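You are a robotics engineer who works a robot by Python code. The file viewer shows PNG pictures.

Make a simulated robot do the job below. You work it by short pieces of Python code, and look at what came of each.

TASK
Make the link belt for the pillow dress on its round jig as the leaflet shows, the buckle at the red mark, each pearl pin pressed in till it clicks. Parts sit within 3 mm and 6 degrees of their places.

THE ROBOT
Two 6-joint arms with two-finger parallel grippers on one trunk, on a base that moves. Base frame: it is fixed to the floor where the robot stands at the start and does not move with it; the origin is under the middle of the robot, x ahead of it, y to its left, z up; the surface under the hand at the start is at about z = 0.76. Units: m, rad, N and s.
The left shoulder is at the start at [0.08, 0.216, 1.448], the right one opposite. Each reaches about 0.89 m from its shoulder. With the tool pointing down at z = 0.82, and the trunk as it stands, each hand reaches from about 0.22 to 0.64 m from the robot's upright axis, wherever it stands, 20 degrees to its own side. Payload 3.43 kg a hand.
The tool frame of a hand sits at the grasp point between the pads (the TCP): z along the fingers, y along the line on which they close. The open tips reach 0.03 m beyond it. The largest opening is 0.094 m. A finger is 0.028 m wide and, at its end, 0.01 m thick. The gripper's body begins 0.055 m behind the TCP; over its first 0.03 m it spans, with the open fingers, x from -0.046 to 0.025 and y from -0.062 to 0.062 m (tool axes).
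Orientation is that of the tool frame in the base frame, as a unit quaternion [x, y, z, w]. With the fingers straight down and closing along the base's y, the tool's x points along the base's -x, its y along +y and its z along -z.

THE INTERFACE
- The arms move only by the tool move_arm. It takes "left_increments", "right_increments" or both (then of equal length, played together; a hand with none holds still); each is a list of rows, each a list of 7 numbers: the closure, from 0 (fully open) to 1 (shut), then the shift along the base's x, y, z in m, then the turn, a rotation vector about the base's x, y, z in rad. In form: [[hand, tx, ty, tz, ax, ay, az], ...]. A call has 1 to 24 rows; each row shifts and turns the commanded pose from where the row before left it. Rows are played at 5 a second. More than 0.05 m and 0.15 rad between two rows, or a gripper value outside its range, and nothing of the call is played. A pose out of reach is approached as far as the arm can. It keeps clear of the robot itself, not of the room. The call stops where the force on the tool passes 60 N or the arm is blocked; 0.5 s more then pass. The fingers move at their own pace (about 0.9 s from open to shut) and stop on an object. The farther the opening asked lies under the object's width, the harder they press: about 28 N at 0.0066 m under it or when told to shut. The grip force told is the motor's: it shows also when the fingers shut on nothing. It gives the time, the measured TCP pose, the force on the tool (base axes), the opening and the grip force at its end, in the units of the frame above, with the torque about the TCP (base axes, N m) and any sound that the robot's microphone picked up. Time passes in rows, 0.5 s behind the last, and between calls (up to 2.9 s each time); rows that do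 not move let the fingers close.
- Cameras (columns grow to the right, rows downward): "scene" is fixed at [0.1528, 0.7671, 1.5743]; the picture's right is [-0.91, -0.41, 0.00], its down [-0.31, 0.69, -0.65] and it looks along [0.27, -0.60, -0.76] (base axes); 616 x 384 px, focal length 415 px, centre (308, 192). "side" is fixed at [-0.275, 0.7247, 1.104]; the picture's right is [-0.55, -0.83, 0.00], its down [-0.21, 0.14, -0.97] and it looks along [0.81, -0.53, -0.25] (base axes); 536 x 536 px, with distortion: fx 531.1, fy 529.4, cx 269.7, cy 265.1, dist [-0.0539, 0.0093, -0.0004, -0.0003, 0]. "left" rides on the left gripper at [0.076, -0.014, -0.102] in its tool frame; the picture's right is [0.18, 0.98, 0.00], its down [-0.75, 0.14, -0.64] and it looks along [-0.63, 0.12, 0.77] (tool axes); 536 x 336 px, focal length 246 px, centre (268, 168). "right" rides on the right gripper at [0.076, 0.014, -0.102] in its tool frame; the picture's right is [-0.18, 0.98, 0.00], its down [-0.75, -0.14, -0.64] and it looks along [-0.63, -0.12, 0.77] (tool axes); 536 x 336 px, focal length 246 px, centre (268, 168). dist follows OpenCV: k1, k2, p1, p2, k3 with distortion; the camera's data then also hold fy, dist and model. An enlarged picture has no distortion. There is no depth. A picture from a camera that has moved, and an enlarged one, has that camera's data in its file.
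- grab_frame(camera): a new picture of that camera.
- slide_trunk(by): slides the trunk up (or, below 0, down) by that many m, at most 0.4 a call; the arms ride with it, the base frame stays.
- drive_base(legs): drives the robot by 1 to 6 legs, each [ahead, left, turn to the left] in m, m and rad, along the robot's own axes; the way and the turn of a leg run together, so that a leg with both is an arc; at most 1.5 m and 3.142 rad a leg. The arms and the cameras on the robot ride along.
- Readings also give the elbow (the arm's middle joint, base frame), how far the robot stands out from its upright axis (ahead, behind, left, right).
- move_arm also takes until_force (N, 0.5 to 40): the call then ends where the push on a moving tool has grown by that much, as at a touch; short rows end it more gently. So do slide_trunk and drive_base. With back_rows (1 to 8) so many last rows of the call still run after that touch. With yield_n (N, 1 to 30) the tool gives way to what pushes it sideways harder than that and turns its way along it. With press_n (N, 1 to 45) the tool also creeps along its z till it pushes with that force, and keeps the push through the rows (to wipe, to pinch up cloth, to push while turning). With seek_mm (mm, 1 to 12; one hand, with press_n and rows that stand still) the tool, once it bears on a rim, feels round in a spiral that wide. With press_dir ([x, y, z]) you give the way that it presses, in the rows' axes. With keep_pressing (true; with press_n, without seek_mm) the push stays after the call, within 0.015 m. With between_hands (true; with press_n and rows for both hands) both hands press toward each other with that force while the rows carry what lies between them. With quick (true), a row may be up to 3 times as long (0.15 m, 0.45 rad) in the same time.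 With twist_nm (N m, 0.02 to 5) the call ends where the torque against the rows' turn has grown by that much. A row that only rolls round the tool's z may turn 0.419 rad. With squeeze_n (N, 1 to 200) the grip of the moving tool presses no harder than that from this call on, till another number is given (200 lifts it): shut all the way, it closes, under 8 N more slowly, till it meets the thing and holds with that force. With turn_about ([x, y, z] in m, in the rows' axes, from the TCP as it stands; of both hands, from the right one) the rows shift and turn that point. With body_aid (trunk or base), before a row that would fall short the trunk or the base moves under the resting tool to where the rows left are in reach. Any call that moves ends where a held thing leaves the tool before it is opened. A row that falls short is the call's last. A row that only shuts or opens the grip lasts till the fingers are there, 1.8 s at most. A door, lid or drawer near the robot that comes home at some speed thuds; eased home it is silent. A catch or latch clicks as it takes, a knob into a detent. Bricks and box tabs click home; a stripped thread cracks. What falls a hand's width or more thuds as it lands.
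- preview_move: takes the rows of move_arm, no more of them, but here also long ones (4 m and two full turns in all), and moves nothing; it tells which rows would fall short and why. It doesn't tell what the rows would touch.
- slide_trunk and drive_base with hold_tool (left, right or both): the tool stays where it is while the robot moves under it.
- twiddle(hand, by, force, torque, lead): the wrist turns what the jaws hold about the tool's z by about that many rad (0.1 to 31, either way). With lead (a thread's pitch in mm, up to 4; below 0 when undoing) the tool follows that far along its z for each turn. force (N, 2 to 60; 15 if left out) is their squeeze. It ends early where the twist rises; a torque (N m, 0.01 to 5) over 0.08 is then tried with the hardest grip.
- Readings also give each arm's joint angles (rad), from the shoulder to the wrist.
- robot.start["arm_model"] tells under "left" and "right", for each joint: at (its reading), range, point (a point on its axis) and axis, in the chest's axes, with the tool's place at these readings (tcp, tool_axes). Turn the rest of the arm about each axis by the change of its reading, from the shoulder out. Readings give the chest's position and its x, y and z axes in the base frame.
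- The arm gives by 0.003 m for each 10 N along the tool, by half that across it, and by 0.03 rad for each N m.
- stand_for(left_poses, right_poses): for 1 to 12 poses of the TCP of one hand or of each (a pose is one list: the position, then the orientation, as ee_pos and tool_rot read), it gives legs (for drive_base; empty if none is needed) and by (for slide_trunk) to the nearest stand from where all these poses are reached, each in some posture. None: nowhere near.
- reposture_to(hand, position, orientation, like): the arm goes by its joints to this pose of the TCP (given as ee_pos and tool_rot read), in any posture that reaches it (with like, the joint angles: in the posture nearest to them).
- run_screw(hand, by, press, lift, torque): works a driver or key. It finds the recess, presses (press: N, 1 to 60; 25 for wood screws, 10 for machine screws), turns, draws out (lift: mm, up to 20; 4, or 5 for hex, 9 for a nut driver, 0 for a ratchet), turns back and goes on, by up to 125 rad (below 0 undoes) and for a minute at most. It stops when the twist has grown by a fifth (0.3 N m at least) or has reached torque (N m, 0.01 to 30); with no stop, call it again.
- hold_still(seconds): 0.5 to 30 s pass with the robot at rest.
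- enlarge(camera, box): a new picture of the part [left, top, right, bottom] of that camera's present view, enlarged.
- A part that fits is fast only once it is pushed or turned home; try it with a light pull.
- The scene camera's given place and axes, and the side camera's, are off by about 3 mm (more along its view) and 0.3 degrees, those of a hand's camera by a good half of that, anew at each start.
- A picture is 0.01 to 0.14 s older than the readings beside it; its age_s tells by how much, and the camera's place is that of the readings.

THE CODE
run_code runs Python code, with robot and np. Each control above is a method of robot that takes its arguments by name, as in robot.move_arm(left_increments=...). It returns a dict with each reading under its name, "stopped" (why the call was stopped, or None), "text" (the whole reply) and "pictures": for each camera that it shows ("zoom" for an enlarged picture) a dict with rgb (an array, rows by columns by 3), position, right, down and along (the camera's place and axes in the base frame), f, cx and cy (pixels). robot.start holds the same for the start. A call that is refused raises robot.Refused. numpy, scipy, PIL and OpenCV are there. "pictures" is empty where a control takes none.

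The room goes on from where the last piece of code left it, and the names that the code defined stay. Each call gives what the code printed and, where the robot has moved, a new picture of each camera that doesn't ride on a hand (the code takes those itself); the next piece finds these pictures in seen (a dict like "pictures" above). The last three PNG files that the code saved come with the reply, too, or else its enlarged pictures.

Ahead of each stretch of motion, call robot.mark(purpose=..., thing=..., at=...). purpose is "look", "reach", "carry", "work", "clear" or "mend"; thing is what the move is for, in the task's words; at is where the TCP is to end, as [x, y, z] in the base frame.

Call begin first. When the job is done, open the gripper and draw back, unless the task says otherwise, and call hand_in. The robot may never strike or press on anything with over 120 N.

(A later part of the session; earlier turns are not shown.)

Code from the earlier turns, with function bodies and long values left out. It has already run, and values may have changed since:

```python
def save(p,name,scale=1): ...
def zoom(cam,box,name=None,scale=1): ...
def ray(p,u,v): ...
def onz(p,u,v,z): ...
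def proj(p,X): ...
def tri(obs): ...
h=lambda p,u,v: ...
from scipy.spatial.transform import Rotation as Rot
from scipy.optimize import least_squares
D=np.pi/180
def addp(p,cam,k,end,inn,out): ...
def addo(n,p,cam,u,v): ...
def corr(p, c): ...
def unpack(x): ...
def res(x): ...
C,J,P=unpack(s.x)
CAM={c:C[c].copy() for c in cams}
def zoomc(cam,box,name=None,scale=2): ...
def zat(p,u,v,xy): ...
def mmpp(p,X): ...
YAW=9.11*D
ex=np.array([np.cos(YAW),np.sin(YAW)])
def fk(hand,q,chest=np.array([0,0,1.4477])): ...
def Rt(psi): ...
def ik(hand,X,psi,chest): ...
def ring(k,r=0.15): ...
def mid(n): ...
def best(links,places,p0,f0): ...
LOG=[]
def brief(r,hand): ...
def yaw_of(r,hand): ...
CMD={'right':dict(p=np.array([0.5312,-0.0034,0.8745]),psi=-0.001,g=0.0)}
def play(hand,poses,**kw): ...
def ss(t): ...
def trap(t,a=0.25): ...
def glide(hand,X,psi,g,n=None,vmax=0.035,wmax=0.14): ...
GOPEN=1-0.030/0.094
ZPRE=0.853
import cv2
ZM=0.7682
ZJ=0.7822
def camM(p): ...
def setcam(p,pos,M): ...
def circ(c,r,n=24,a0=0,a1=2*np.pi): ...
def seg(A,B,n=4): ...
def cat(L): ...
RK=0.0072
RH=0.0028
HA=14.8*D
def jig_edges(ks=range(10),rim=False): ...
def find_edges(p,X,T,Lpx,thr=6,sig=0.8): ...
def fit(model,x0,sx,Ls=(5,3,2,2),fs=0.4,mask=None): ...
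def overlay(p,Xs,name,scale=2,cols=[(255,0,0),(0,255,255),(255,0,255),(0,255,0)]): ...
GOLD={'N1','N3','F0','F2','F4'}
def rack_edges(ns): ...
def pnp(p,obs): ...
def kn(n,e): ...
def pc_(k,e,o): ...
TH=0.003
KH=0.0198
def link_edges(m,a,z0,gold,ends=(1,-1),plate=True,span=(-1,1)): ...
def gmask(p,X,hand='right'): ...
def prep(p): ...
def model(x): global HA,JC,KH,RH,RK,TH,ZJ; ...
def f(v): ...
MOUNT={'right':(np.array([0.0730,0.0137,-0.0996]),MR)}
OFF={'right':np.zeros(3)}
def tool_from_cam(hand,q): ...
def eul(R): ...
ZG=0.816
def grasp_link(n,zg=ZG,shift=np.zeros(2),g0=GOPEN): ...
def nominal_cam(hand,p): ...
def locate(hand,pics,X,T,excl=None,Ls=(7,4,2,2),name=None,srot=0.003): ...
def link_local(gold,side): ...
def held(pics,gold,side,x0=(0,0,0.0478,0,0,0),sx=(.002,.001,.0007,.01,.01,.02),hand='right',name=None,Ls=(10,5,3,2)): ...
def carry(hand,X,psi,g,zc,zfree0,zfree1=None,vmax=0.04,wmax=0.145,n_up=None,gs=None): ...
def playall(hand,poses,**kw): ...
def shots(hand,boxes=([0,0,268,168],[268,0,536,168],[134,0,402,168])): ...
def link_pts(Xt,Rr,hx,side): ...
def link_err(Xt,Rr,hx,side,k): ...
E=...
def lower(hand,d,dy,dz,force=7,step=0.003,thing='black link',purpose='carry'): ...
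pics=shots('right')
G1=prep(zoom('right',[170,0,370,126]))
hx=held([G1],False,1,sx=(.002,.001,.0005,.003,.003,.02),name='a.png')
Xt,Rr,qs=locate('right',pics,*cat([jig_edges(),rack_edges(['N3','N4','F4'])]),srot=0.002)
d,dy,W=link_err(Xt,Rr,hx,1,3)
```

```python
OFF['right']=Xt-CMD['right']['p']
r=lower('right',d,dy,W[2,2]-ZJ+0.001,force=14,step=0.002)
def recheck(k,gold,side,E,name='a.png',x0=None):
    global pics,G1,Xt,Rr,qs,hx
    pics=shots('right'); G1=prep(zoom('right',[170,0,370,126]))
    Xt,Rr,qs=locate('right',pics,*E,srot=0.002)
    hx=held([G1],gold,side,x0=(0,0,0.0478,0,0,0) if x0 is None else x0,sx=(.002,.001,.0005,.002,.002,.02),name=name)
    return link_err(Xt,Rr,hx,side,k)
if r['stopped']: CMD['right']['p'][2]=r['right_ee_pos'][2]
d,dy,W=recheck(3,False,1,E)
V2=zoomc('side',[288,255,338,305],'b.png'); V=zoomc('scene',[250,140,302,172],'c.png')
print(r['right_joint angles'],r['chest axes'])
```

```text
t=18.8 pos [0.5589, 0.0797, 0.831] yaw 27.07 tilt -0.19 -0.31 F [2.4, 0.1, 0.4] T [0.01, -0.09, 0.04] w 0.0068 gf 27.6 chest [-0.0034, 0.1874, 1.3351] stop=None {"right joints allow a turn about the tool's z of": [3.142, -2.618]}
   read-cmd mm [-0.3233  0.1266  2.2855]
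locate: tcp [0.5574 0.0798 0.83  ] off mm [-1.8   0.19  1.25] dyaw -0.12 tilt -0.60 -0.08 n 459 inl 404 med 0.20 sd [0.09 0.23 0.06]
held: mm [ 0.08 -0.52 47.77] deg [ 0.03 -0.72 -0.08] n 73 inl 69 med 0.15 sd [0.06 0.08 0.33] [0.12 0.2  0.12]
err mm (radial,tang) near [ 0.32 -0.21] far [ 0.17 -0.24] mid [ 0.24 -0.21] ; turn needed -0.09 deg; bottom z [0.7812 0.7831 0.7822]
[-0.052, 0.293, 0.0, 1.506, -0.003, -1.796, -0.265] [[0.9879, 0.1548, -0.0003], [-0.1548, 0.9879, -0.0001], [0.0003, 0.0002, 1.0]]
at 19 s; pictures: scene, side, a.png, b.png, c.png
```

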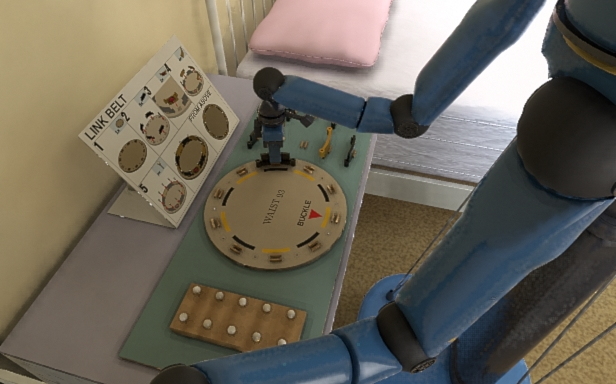

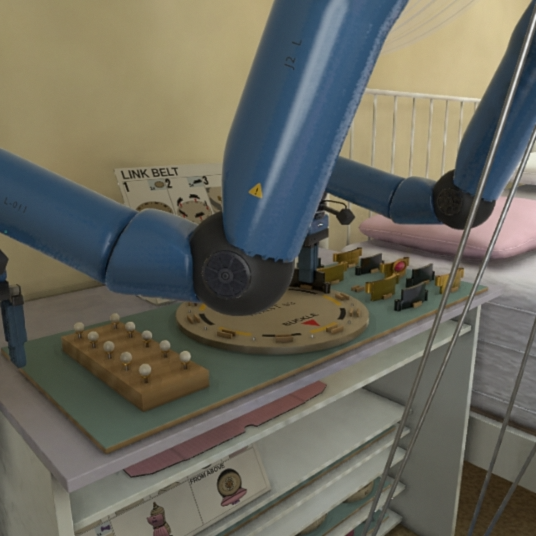

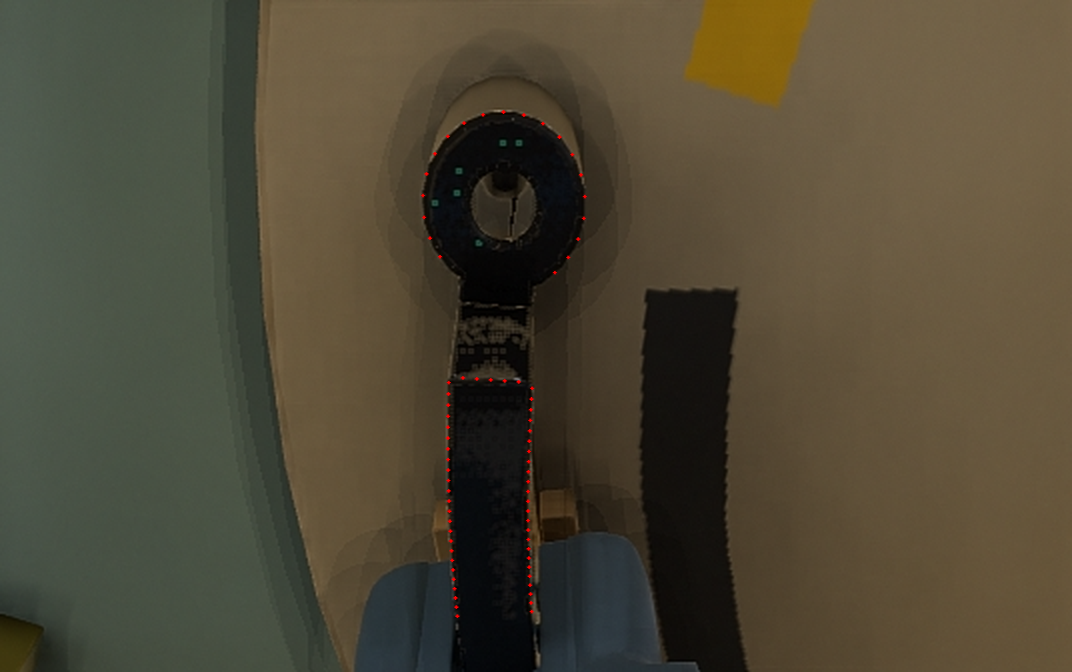

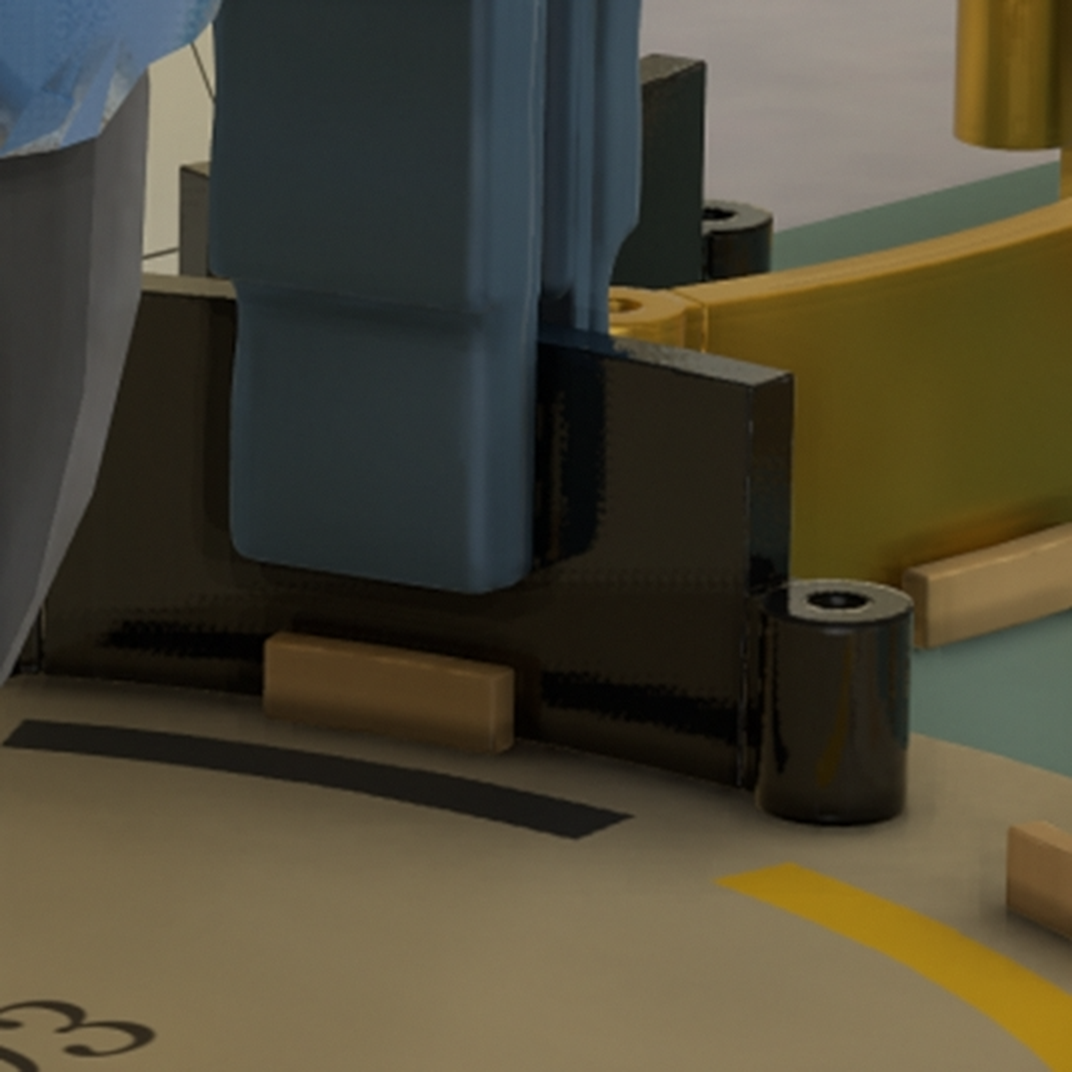

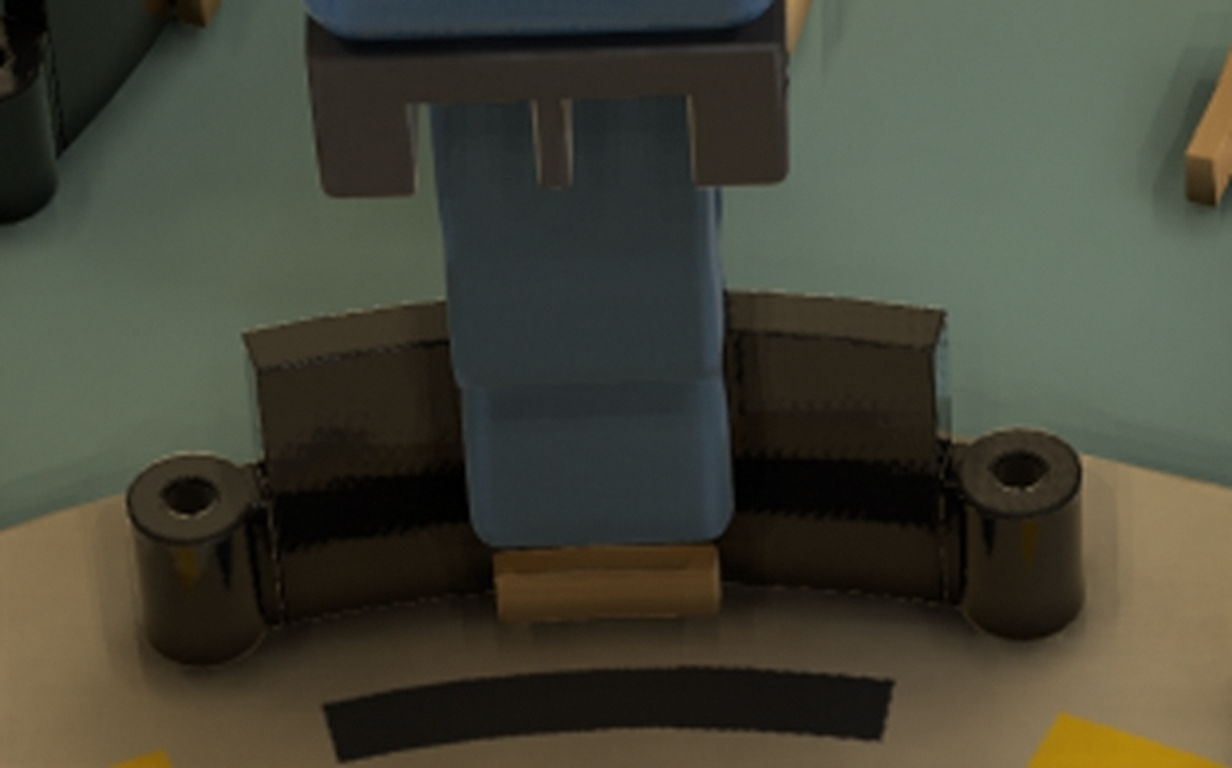

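```python
OFF['right']=np.array([-0.0018,0.0003,0.0003]); CMD['right']['p'][2]+=0.0
LEFT=['N0','N1','N3','N4','F0','F1','F2','F3','F4']; PLACED={3:False}
def scene_edges(skip=None):
    L=[jig_edges()]+[link_edges(mid(n),YAW+np.pi,ZM,n in GOLD) for n in LEFT if n!=skip]
    L+=[link_edges(ring(k),J[3]+k*36*D,ZJ,g_) for k,g_ in PLACED.items()]
    return cat(L)
def name_of(n): return 'buckle' if n=='F2' else 'gold link' if n in GOLD else 'black link'
def release_and_reach(n,phi,prev='black link',gopen=GOPEN,zend=ZPRE):
    c=CMD['right']
    robot.mark(purpose='clear',thing=prev,at=list(map(float,c['p']+[0,0,0.03])))
    tgt=np.r_[mid(n),zend]-OFF['right']
    poses=[(c['p'].copy(),c['psi'],gopen)]+carry('right',tgt,YAW+phi*D,gopen,0.872,0.858,0.853)
    play('right',poses[:1])
    robot.mark(purpose='reach',thing=name_of(n),at=list(map(float,tgt)))
    return playall('right',poses[1:])
r=release_and_reach('N4',90)
pics=shots('right'); Xt,Rr,qs=locate('right',pics,*scene_edges(),srot=0.002); overlay(qs[3],[scene_edges()[0]],'a.png'); print(r['right_joint angles'])
V=zoomc('scene',[250,140,302,172],'c.png')
```

```text
t=19.5 pos [0.5589, 0.0796, 0.8305] yaw 27.07 tilt -0.19 -0.31 F [-0.6, 0.1, 0.2] T [0.0, -0.02, 0.01] w 0.0296 gf 0.0 chest [-0.0035, 0.1872, 1.3351] stop=None {'left_mean force': [0.15, 0.08, 0.1], 'right_mean force': [0.74, 0.33, 0.33], "right joints allow a turn about the tool's z of": [3.142, -2.618]}
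   read-cmd mm [-0.3233  0.0266  1.7855]
t=22.7 pos [0.6643, -0.0075, 0.8542] yaw 99.08 tilt 0.09 0.07 F [-0.4, 0.6, 0.0] T [0.0, -0.01, -0.01] w 0.0296 gf 0.0 chest [-0.0034, 0.1873, 1.3351] stop=None {"right joints allow a turn about the tool's z of": [4.712, -1.222]}
   read-cmd mm [0.2963 0.4128 1.2   ]
locate: tcp [ 0.6623 -0.0079  0.8547] off mm [-1.68  0.03  1.75] dyaw 0.02 tilt 0.15 0.12 n 683 inl 623 med 0.21 sd [0.09 0.12 0.06]
[0.145, 0.599, 0.0, 1.096, 0.002, -1.698, -1.717]
at 23 s; pictures: scene, side, a.png, c.png
```

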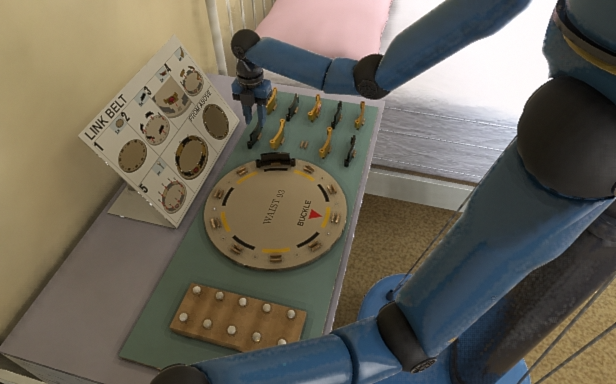

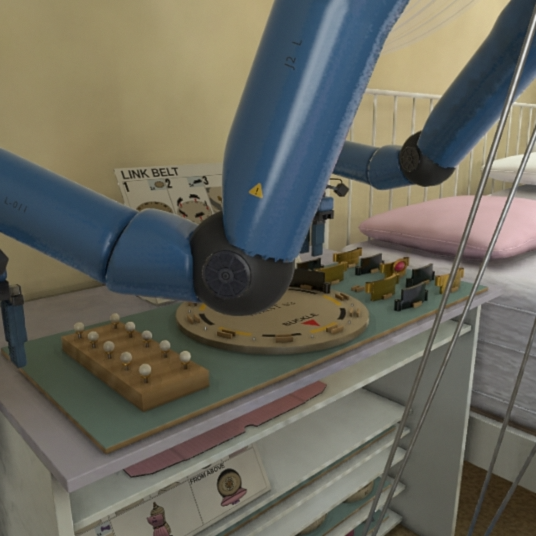

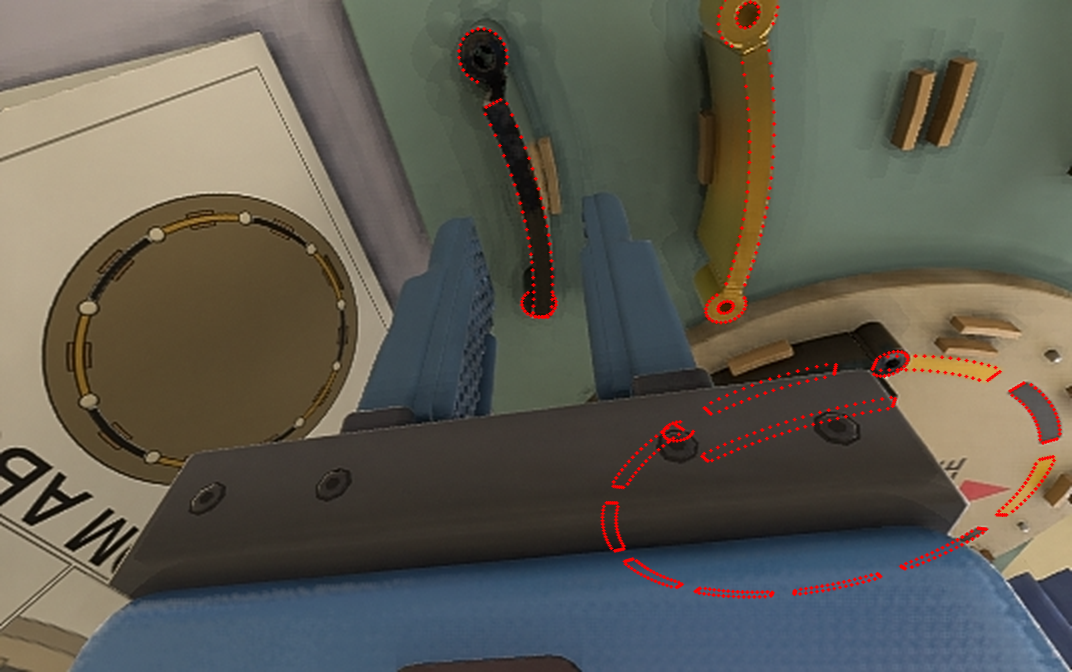

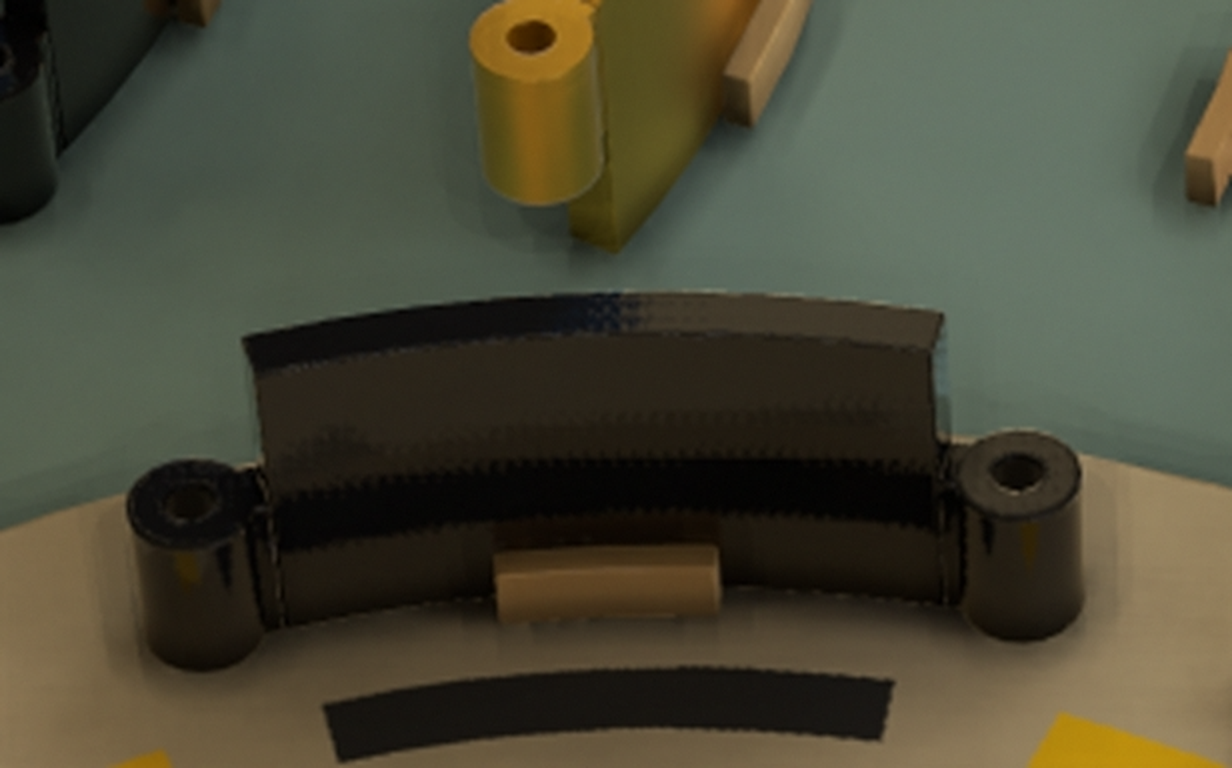

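```python
def pick_and_carry(n,k,phi_pick,phi_place,zg=ZG,zpre=0.844,shift=np.zeros(2),wexp=(0.0058,0.0078),g0=GOPEN,hy=0.0005):
    global side,gold,KK,NN
    side=1 if phi_pick<0 else -1; gold=n in GOLD; KK=k; NN=n
    a=J[3]+k*36*D; er=np.array([np.cos(a),np.sin(a)])
    r=grasp_link(n,zg=zg,shift=shift+0.0004*ex,g0=g0)
    assert wexp[0]<r['right_gripper_width']<wexp[1] and not r['stopped']
    LEFT.remove(n); dzg=zg-ZG
    tgt=np.r_[ring(k)-er*hy,zpre+dzg]-OFF['right']
    robot.mark(purpose='carry',thing=name_of(n),at=[*map(float,tgt[:2]),0.83+dzg])
    return playall('right',carry('right',tgt,YAW+phi_place*D,1.0,0.882+dzg,0.864+dzg,(0.876 if gold else 0.866)+dzg))
OFF['right']=Xt-CMD['right']['p']
r=pick_and_carry('N4',7,90,-18); print(r['right_joint angles'],r['chest axes'])
d,dy,W=recheck(7,False,-1,scene_edges()[0:2]); overlay(qs[3],[scene_edges()[0]],'b.png')
```

```text
t=24.5 pos [0.6636, -0.0075, 0.8161] yaw 98.92 tilt 0.09 0.07 F [0.6, -0.2, -0.1] T [-0.02, 0.01, -0.03] w 0.0071 gf 28.4 chest [-0.0033, 0.1872, 1.3351] stop=None {"right joints allow a turn about the tool's z of": [4.712, -1.222]}
   read-cmd mm [-0.6774  0.0811  1.8476]
t=29.2 pos [0.5134, 0.3608, 0.843] yaw -8.95 tilt 0.02 -0.23 F [-0.1, -0.2, -0.3] T [-0.01, 0.0, 0.02] w 0.0068 gf 28.4 chest [-0.0036, 0.1874, 1.3351] stop=None {"right joints allow a turn about the tool's z of": [2.094, -3.84]}
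   read-cmd mm [-1.6721 -0.0776  0.7476]
[-0.592, 0.59, 0.0, 1.079, -0.002, -1.67, 0.904] [[0.988, 0.1547, -0.0002], [-0.1547, 0.988, -0.0002], [0.0002, 0.0002, 1.0]]
locate: tcp [0.5136 0.3622 0.8438] off mm [-1.47  1.36  1.54] dyaw -0.12 tilt 0.24 -0.29 n 224 inl 166 med 0.22 sd [0.36 0.29 0.45]
held: mm [-0.46  0.07 48.19] deg [ 0.06 -0.97 -0.07] n 73 inl 65 med 0.24 sd [0.09 0.13 0.45] [0.16 0.22 0.16]
err mm (radial,tang) near [ 0.62 -0.81] far [ 0.59 -0.79] mid [ 0.6 -0.8] ; turn needed 0.02 deg; bottom z [0.795  0.7963 0.7956]
at 29 s; pictures: scene, side, a.png, b.png
```

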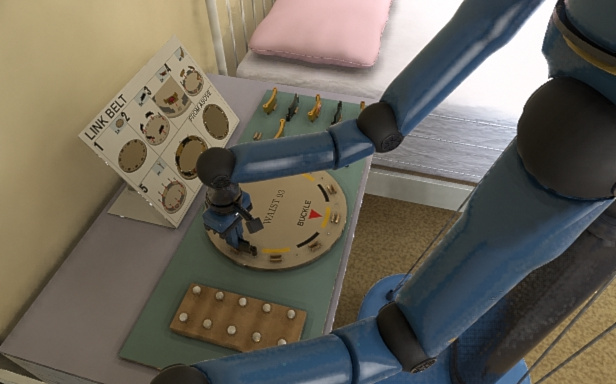

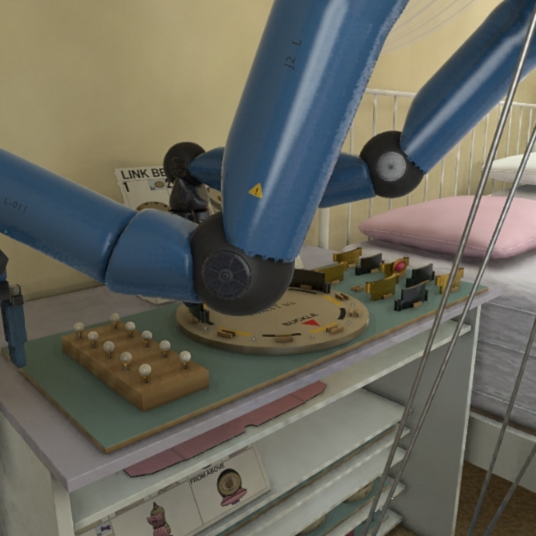

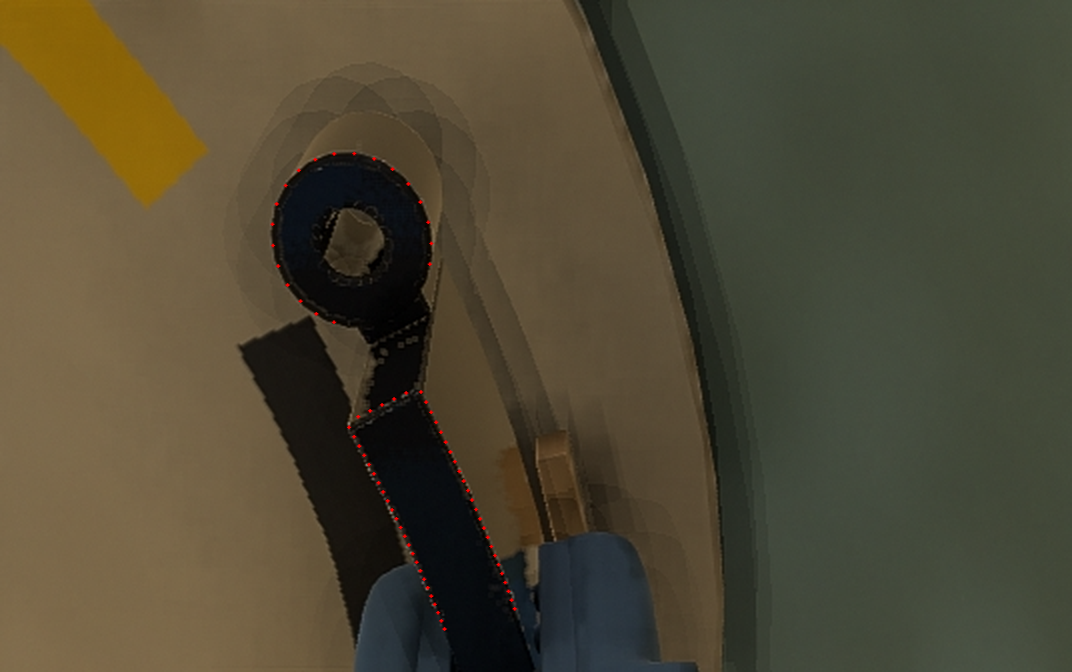

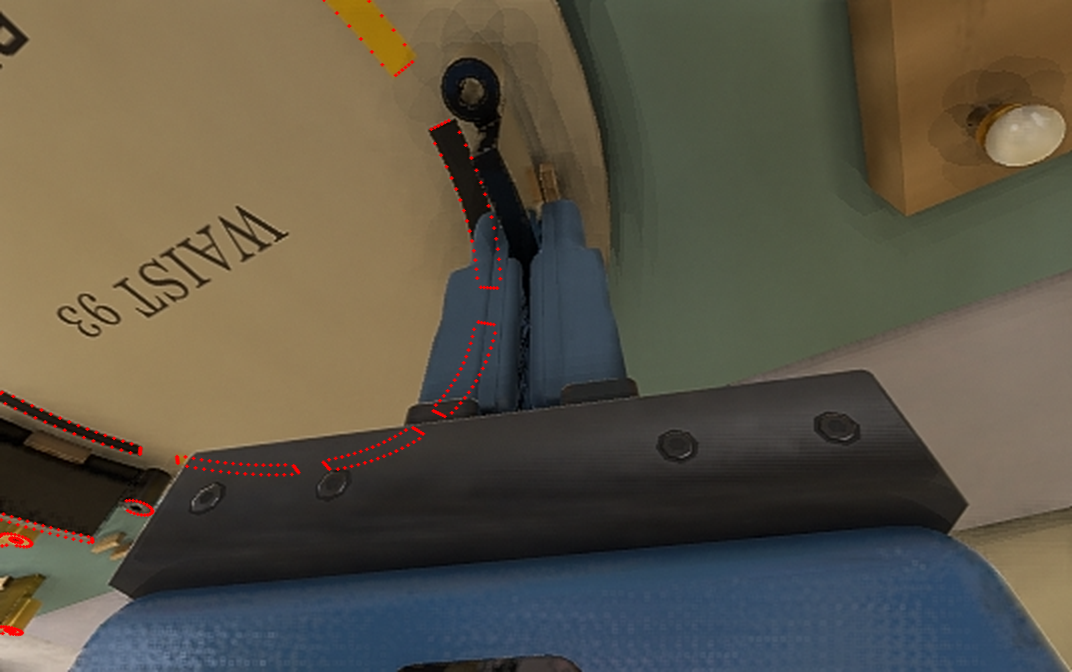

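```python
def link_local(gold,side):
    a=side*90*D; c=-0.15*np.array([np.cos(a),np.sin(a)]); e=-side; L=[]
    sp=(-0.97,-0.45) if side>0 else (0.45,0.97)
    for r in (0.15-TH,0.15+TH): L.append(circ([*c,0.04],r,20,a+sp[0]*HA,a+sp[1]*HA))
    k=[*(c+0.15*np.array([np.cos(a+e*18*D),np.sin(a+e*18*D)])),0.04 if gold else KH]; t0=a+e*108*D
    L.append(circ(k,RK,36,t0-140*D,t0+140*D))
    if gold: L.append(circ(k,RH,20))
    X,T=cat(L); F=np.diag([1.,-1,-1]); return X@F,T@F
def held_excl(hx,side,gold):
    t,M=MOUNT['right']; a=side*90*D; c=-0.15*np.array([np.cos(a),np.sin(a)]); F=np.diag([1.,-1,-1])
    def ex_(p,X):
        b=setcam(p,t,M); m=np.zeros(p['rgb'].shape[:2],np.uint8)
        for tt in np.linspace(-18*D,18*D,25):
            rr=0.0085 if abs(tt)>17.9*D else 0.0045
            Q=np.concatenate([circ([*(c+0.15*np.array([np.cos(a+tt),np.sin(a+tt)])),z],rr,10)[0] for z in (0,0.04)])@F+hx[:3]
            cv2.fillConvexPoly(m,cv2.convexHull(proj(b,Q).astype(np.int32)),1)
        uv=proj(p,X).astype(int); H,W_=m.shape
        return m[np.clip(uv[:,1],0,H-1),np.clip(uv[:,0],0,W_-1)]>0
    return ex_
def recheck(k,gold,side,E,name='a.png',x0=None,sx=(.002,.001,.0003,.001,.001,.02)):
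    global pics,G1,Xt,Rr,qs,hx
    pics=shots('right'); G1=prep(zoom('right',[170,0,370,126]))
    hx=held([G1],gold,side,x0=(0,-0.0002-0.0003*side,0.0478,0,0,0) if x0 is None else x0,sx=sx,name=name)
    Xt,Rr,qs=locate('right',pics,*E,srot=0.002,excl=held_excl(hx,side,gold))
    return link_err(Xt,Rr,hx,side,k)
d,dy,W=recheck(7,False,-1,scene_edges())
V=zoomc('scene',[208,225,260,262],'c.png')
SCL=corr(V['raw'],CAM['scene'])
```

```text
held: mm [-0.58 -0.04 48.44] deg [ 0.32 -0.03  0.24] n 76 inl 74 med 0.21 sd [0.07 0.16 0.31] [0.24 0.12 0.23]
locate: tcp [0.5136 0.3623 0.8442] off mm [-1.52  1.4   1.93] dyaw -0.12 tilt 0.21 -0.22 n 182 inl 142 med 0.18 sd [0.38 0.3  0.5 ]
err mm (radial,tang) near [ 0.73 -0.35] far [ 0.19 -0.35] mid [ 0.46 -0.39] ; turn needed 0.33 deg; bottom z [0.7959 0.7957 0.7957]
at 29 s; pictures: a.png, c.png
```

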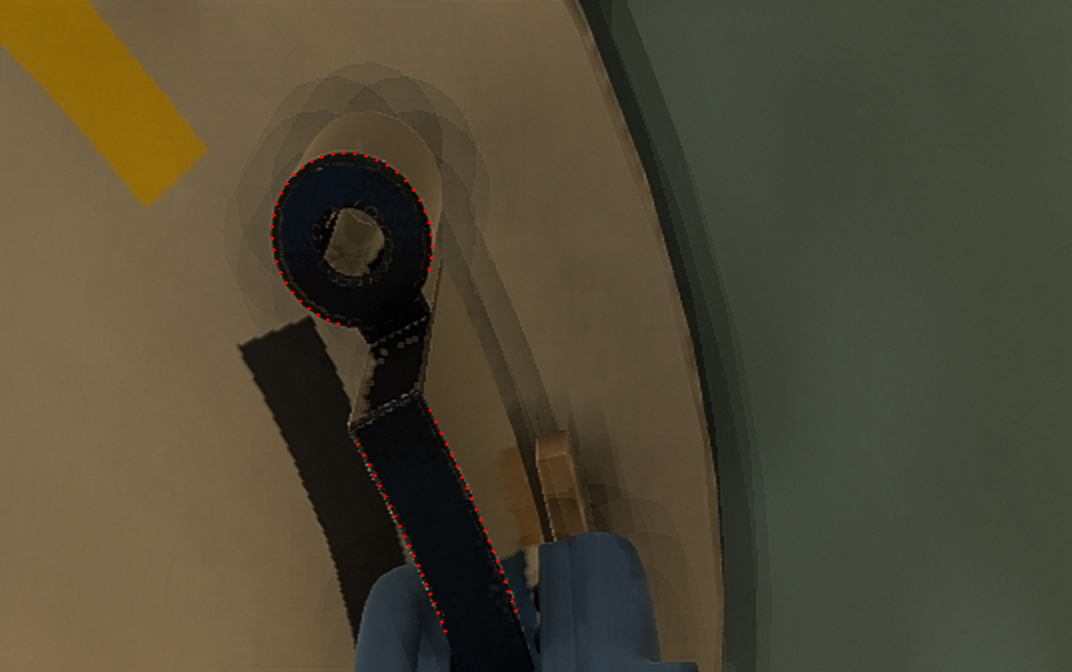

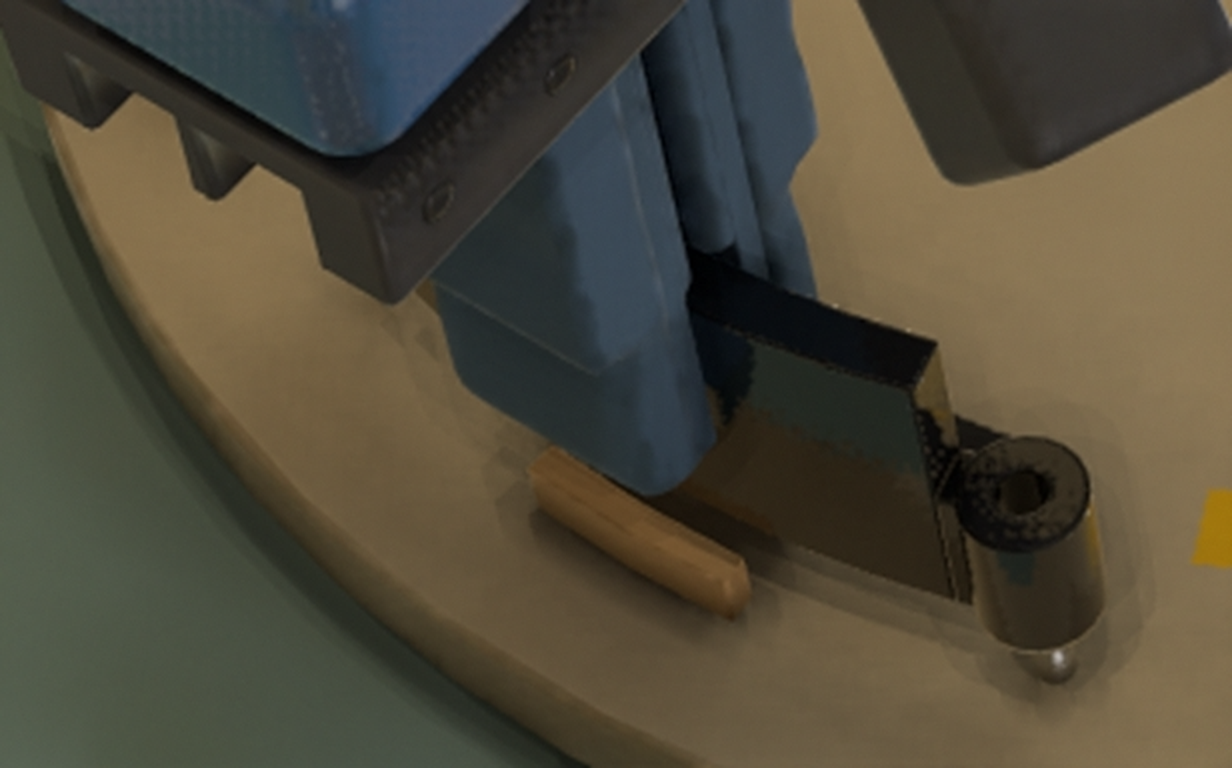

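```python
def fit(model,x0,sx,Ls=(5,3,2,2),fs=0.4,mask=None):
    x=np.array(x0,float); x0=x.copy(); sx=np.array(sx,float)
    for Lpx in Ls:
        ms=model(x); obs=[]
        for p,X,T in ms:
            uv,n,ok=find_edges(p,X,T,Lpx)
            if mask is not None: ok&=mask(p,X)
            obs.append((uv,n,ok))
        def f(y):
            xx=x0+y*sx
            return np.concatenate([(((proj(p,X)-uv)*n).sum(1))[ok]/fs for (p,X,T),(uv,n,ok) in zip(model(xx),obs)]+[np.tile(y*0.1,100)])
        s=least_squares(f,(x-x0)/sx,loss='cauchy',f_scale=max(1,Lpx/2.5),x_scale=1.0,max_nfev=30); x=x0+s.x*sx
    e=s.fun[:-100*len(x)]*fs; cov=np.linalg.inv(s.jac.T@s.jac+1e-9*np.eye(len(x)))
    return x,dict(n=len(e),inl=int((abs(e)<0.7).sum()),med=float(np.median(abs(e))),sd=np.sqrt(np.diag(cov))*sx)
d,dy,W=recheck(7,False,-1,scene_edges(),name=None)
def seat(force=14,x0=None):
    global d,dy,W,r
    OFF['right']=Xt-CMD['right']['p']
    r=lower('right',d,dy,W[2,2]-ZJ+0.0008,force=force,step=0.0028,thing=name_of(NN))
    if r['stopped']: CMD['right']['p'][2]=r['right_ee_pos'][2]-0.001
    print(r['right_joint angles'],r['chest axes'])
    d,dy,W=recheck(KK,gold,side,scene_edges(),x0=x0)
seat()
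V=zoomc('scene',[208,225,260,262],'c.png')
```

```text
held: mm [-0.49  0.19 48.07] deg [ 0.03 -0.02 -0.03] n 76 inl 70 med 0.19 sd [0.04 0.07 0.21] [0.05 0.06 0.09]
locate: tcp [0.5133 0.3623 0.8447] off mm [-1.76  1.38  2.47] dyaw -0.11 tilt 0.04 -0.09 n 182 inl 144 med 0.17 sd [0.21 0.26 0.33]
err mm (radial,tang) near [ 0.95 -0.19] far [ 0.88 -0.18] mid [ 0.91 -0.19] ; turn needed 0.05 deg; bottom z [0.7967 0.7967 0.7967]
t=30.9 pos [0.5155, 0.3608, 0.8304] yaw -8.95 tilt -0.10 -0.24 F [0.8, -0.2, 2.7] T [0.0, 0.0, -0.05] w 0.0068 gf 28.0 chest [-0.0033, 0.1858, 1.3354] stop=None {"right joints allow a turn about the tool's z of": [2.094, -3.84]}
   read-cmd mm [0.7591 0.7945 3.4521]
[-0.593, 0.592, 0.0, 1.031, -0.003, -1.625, 0.904] [[0.988, 0.1546, 0.0004], [-0.1546, 0.988, 0.0], [-0.0004, -0.0001, 1.0]]
held: mm [-0.47  0.2  47.98] deg [ 0.02 -0.01 -0.01] n 76 inl 76 med 0.17 sd [0.04 0.07 0.2 ] [0.05 0.06 0.09]
locate: tcp [0.5129 0.3623 0.8312] off mm [-1.85  2.28  4.28] dyaw -0.17 tilt -0.06 -0.07 n 154 inl 121 med 0.24 sd [0.19 0.37 0.4 ]
err mm (radial,tang) near [0.99 0.18] far [0.85 0.19] mid [0.92 0.17] ; turn needed 0.09 deg; bottom z [0.7832 0.7833 0.7832]
at 31 s; pictures: scene, side, a.png, c.png
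```

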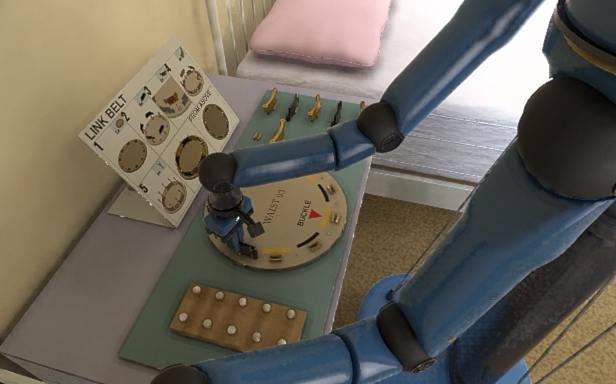

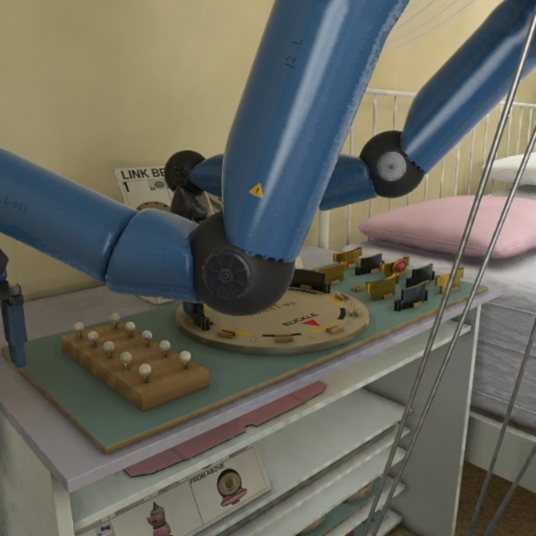

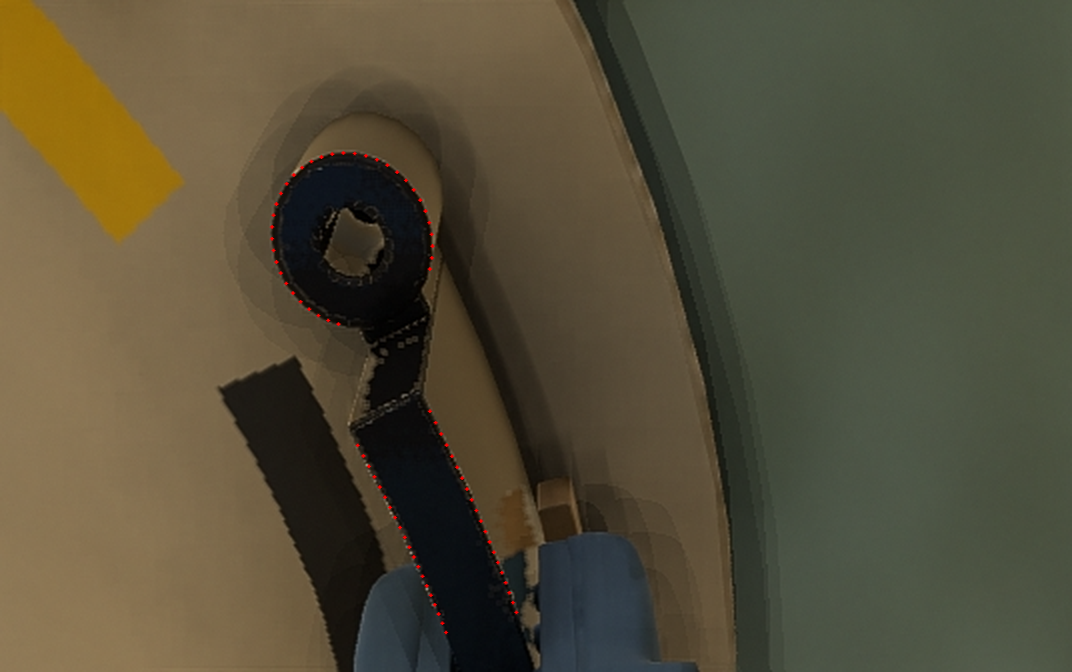

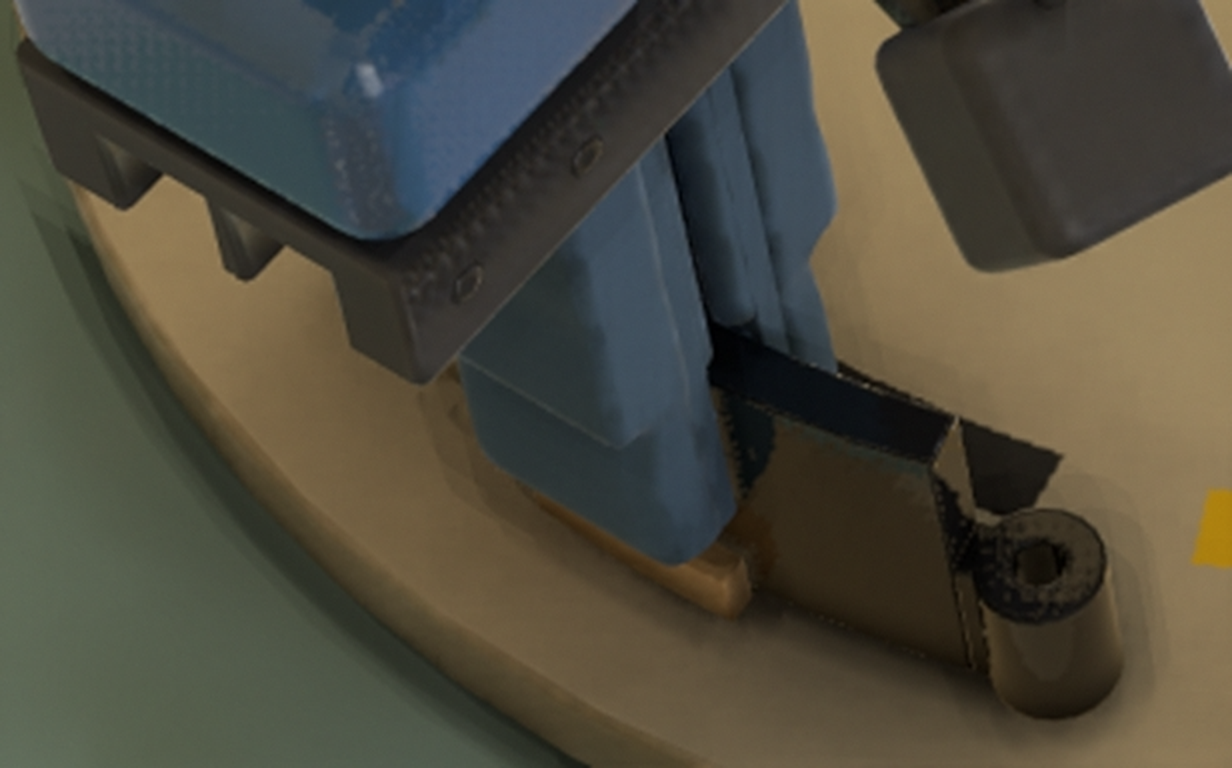

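```python
def last_reading(hand):
    return LOG[-1]
def nominal_cam(hand,p):
    c=CMD[hand]; R=Rot.from_quat(LOG[-1][hand+'_tool_rot']).as_matrix(); t,M=MOUNT[hand]
    return setcam(p,c['p']+OFF[hand]+R@t,R@M)
for sr in (0.002,0.004,0.008):
    Xt,Rr,qs=locate('right',pics,*scene_edges(),srot=sr,excl=held_excl(hx,side,gold)); link_err(Xt,Rr,hx,side,7)
overlay(qs[0],[scene_edges()[0]],'a.png');overlay(qs[3],[scene_edges()[0]],'b.png')
overlay(V,[jig_edges()[0],link_edges(ring(7),J[3]+7*36*D,ZJ,False)[0]],'c.png')
```

```text
locate: tcp [0.513  0.3621 0.8302] off mm [-1.73  2.09  3.2 ] dyaw -0.17 tilt -0.13 -0.26 n 163 inl 124 med 0.24 sd [0.19 0.32 0.37]
err mm (radial,tang) near [ 0.67 -0.05] far [ 0.53 -0.05] mid [ 0.6  -0.06] ; turn needed 0.09 deg; bottom z [0.7821 0.7824 0.7822]
locate: tcp [0.513  0.3621 0.8301] off mm [-1.75  2.07  3.19] dyaw -0.18 tilt -0.17 -0.25 n 162 inl 123 med 0.24 sd [0.28 0.38 0.45]
err mm (radial,tang) near [ 0.66 -0.07] far [ 0.51 -0.06] mid [ 0.59 -0.08] ; turn needed 0.09 deg; bottom z [0.782  0.7824 0.7822]
locate: tcp [0.513  0.3621 0.8302] off mm [-1.77  2.06  3.23] dyaw -0.18 tilt -0.20 -0.24 n 162 inl 124 med 0.24 sd [0.34 0.4  0.5 ]
err mm (radial,tang) near [ 0.67 -0.07] far [ 0.52 -0.06] mid [ 0.59 -0.07] ; turn needed 0.09 deg; bottom z [0.782  0.7824 0.7822]
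at 31 s; pictures: a.png, b.png, c.png
```

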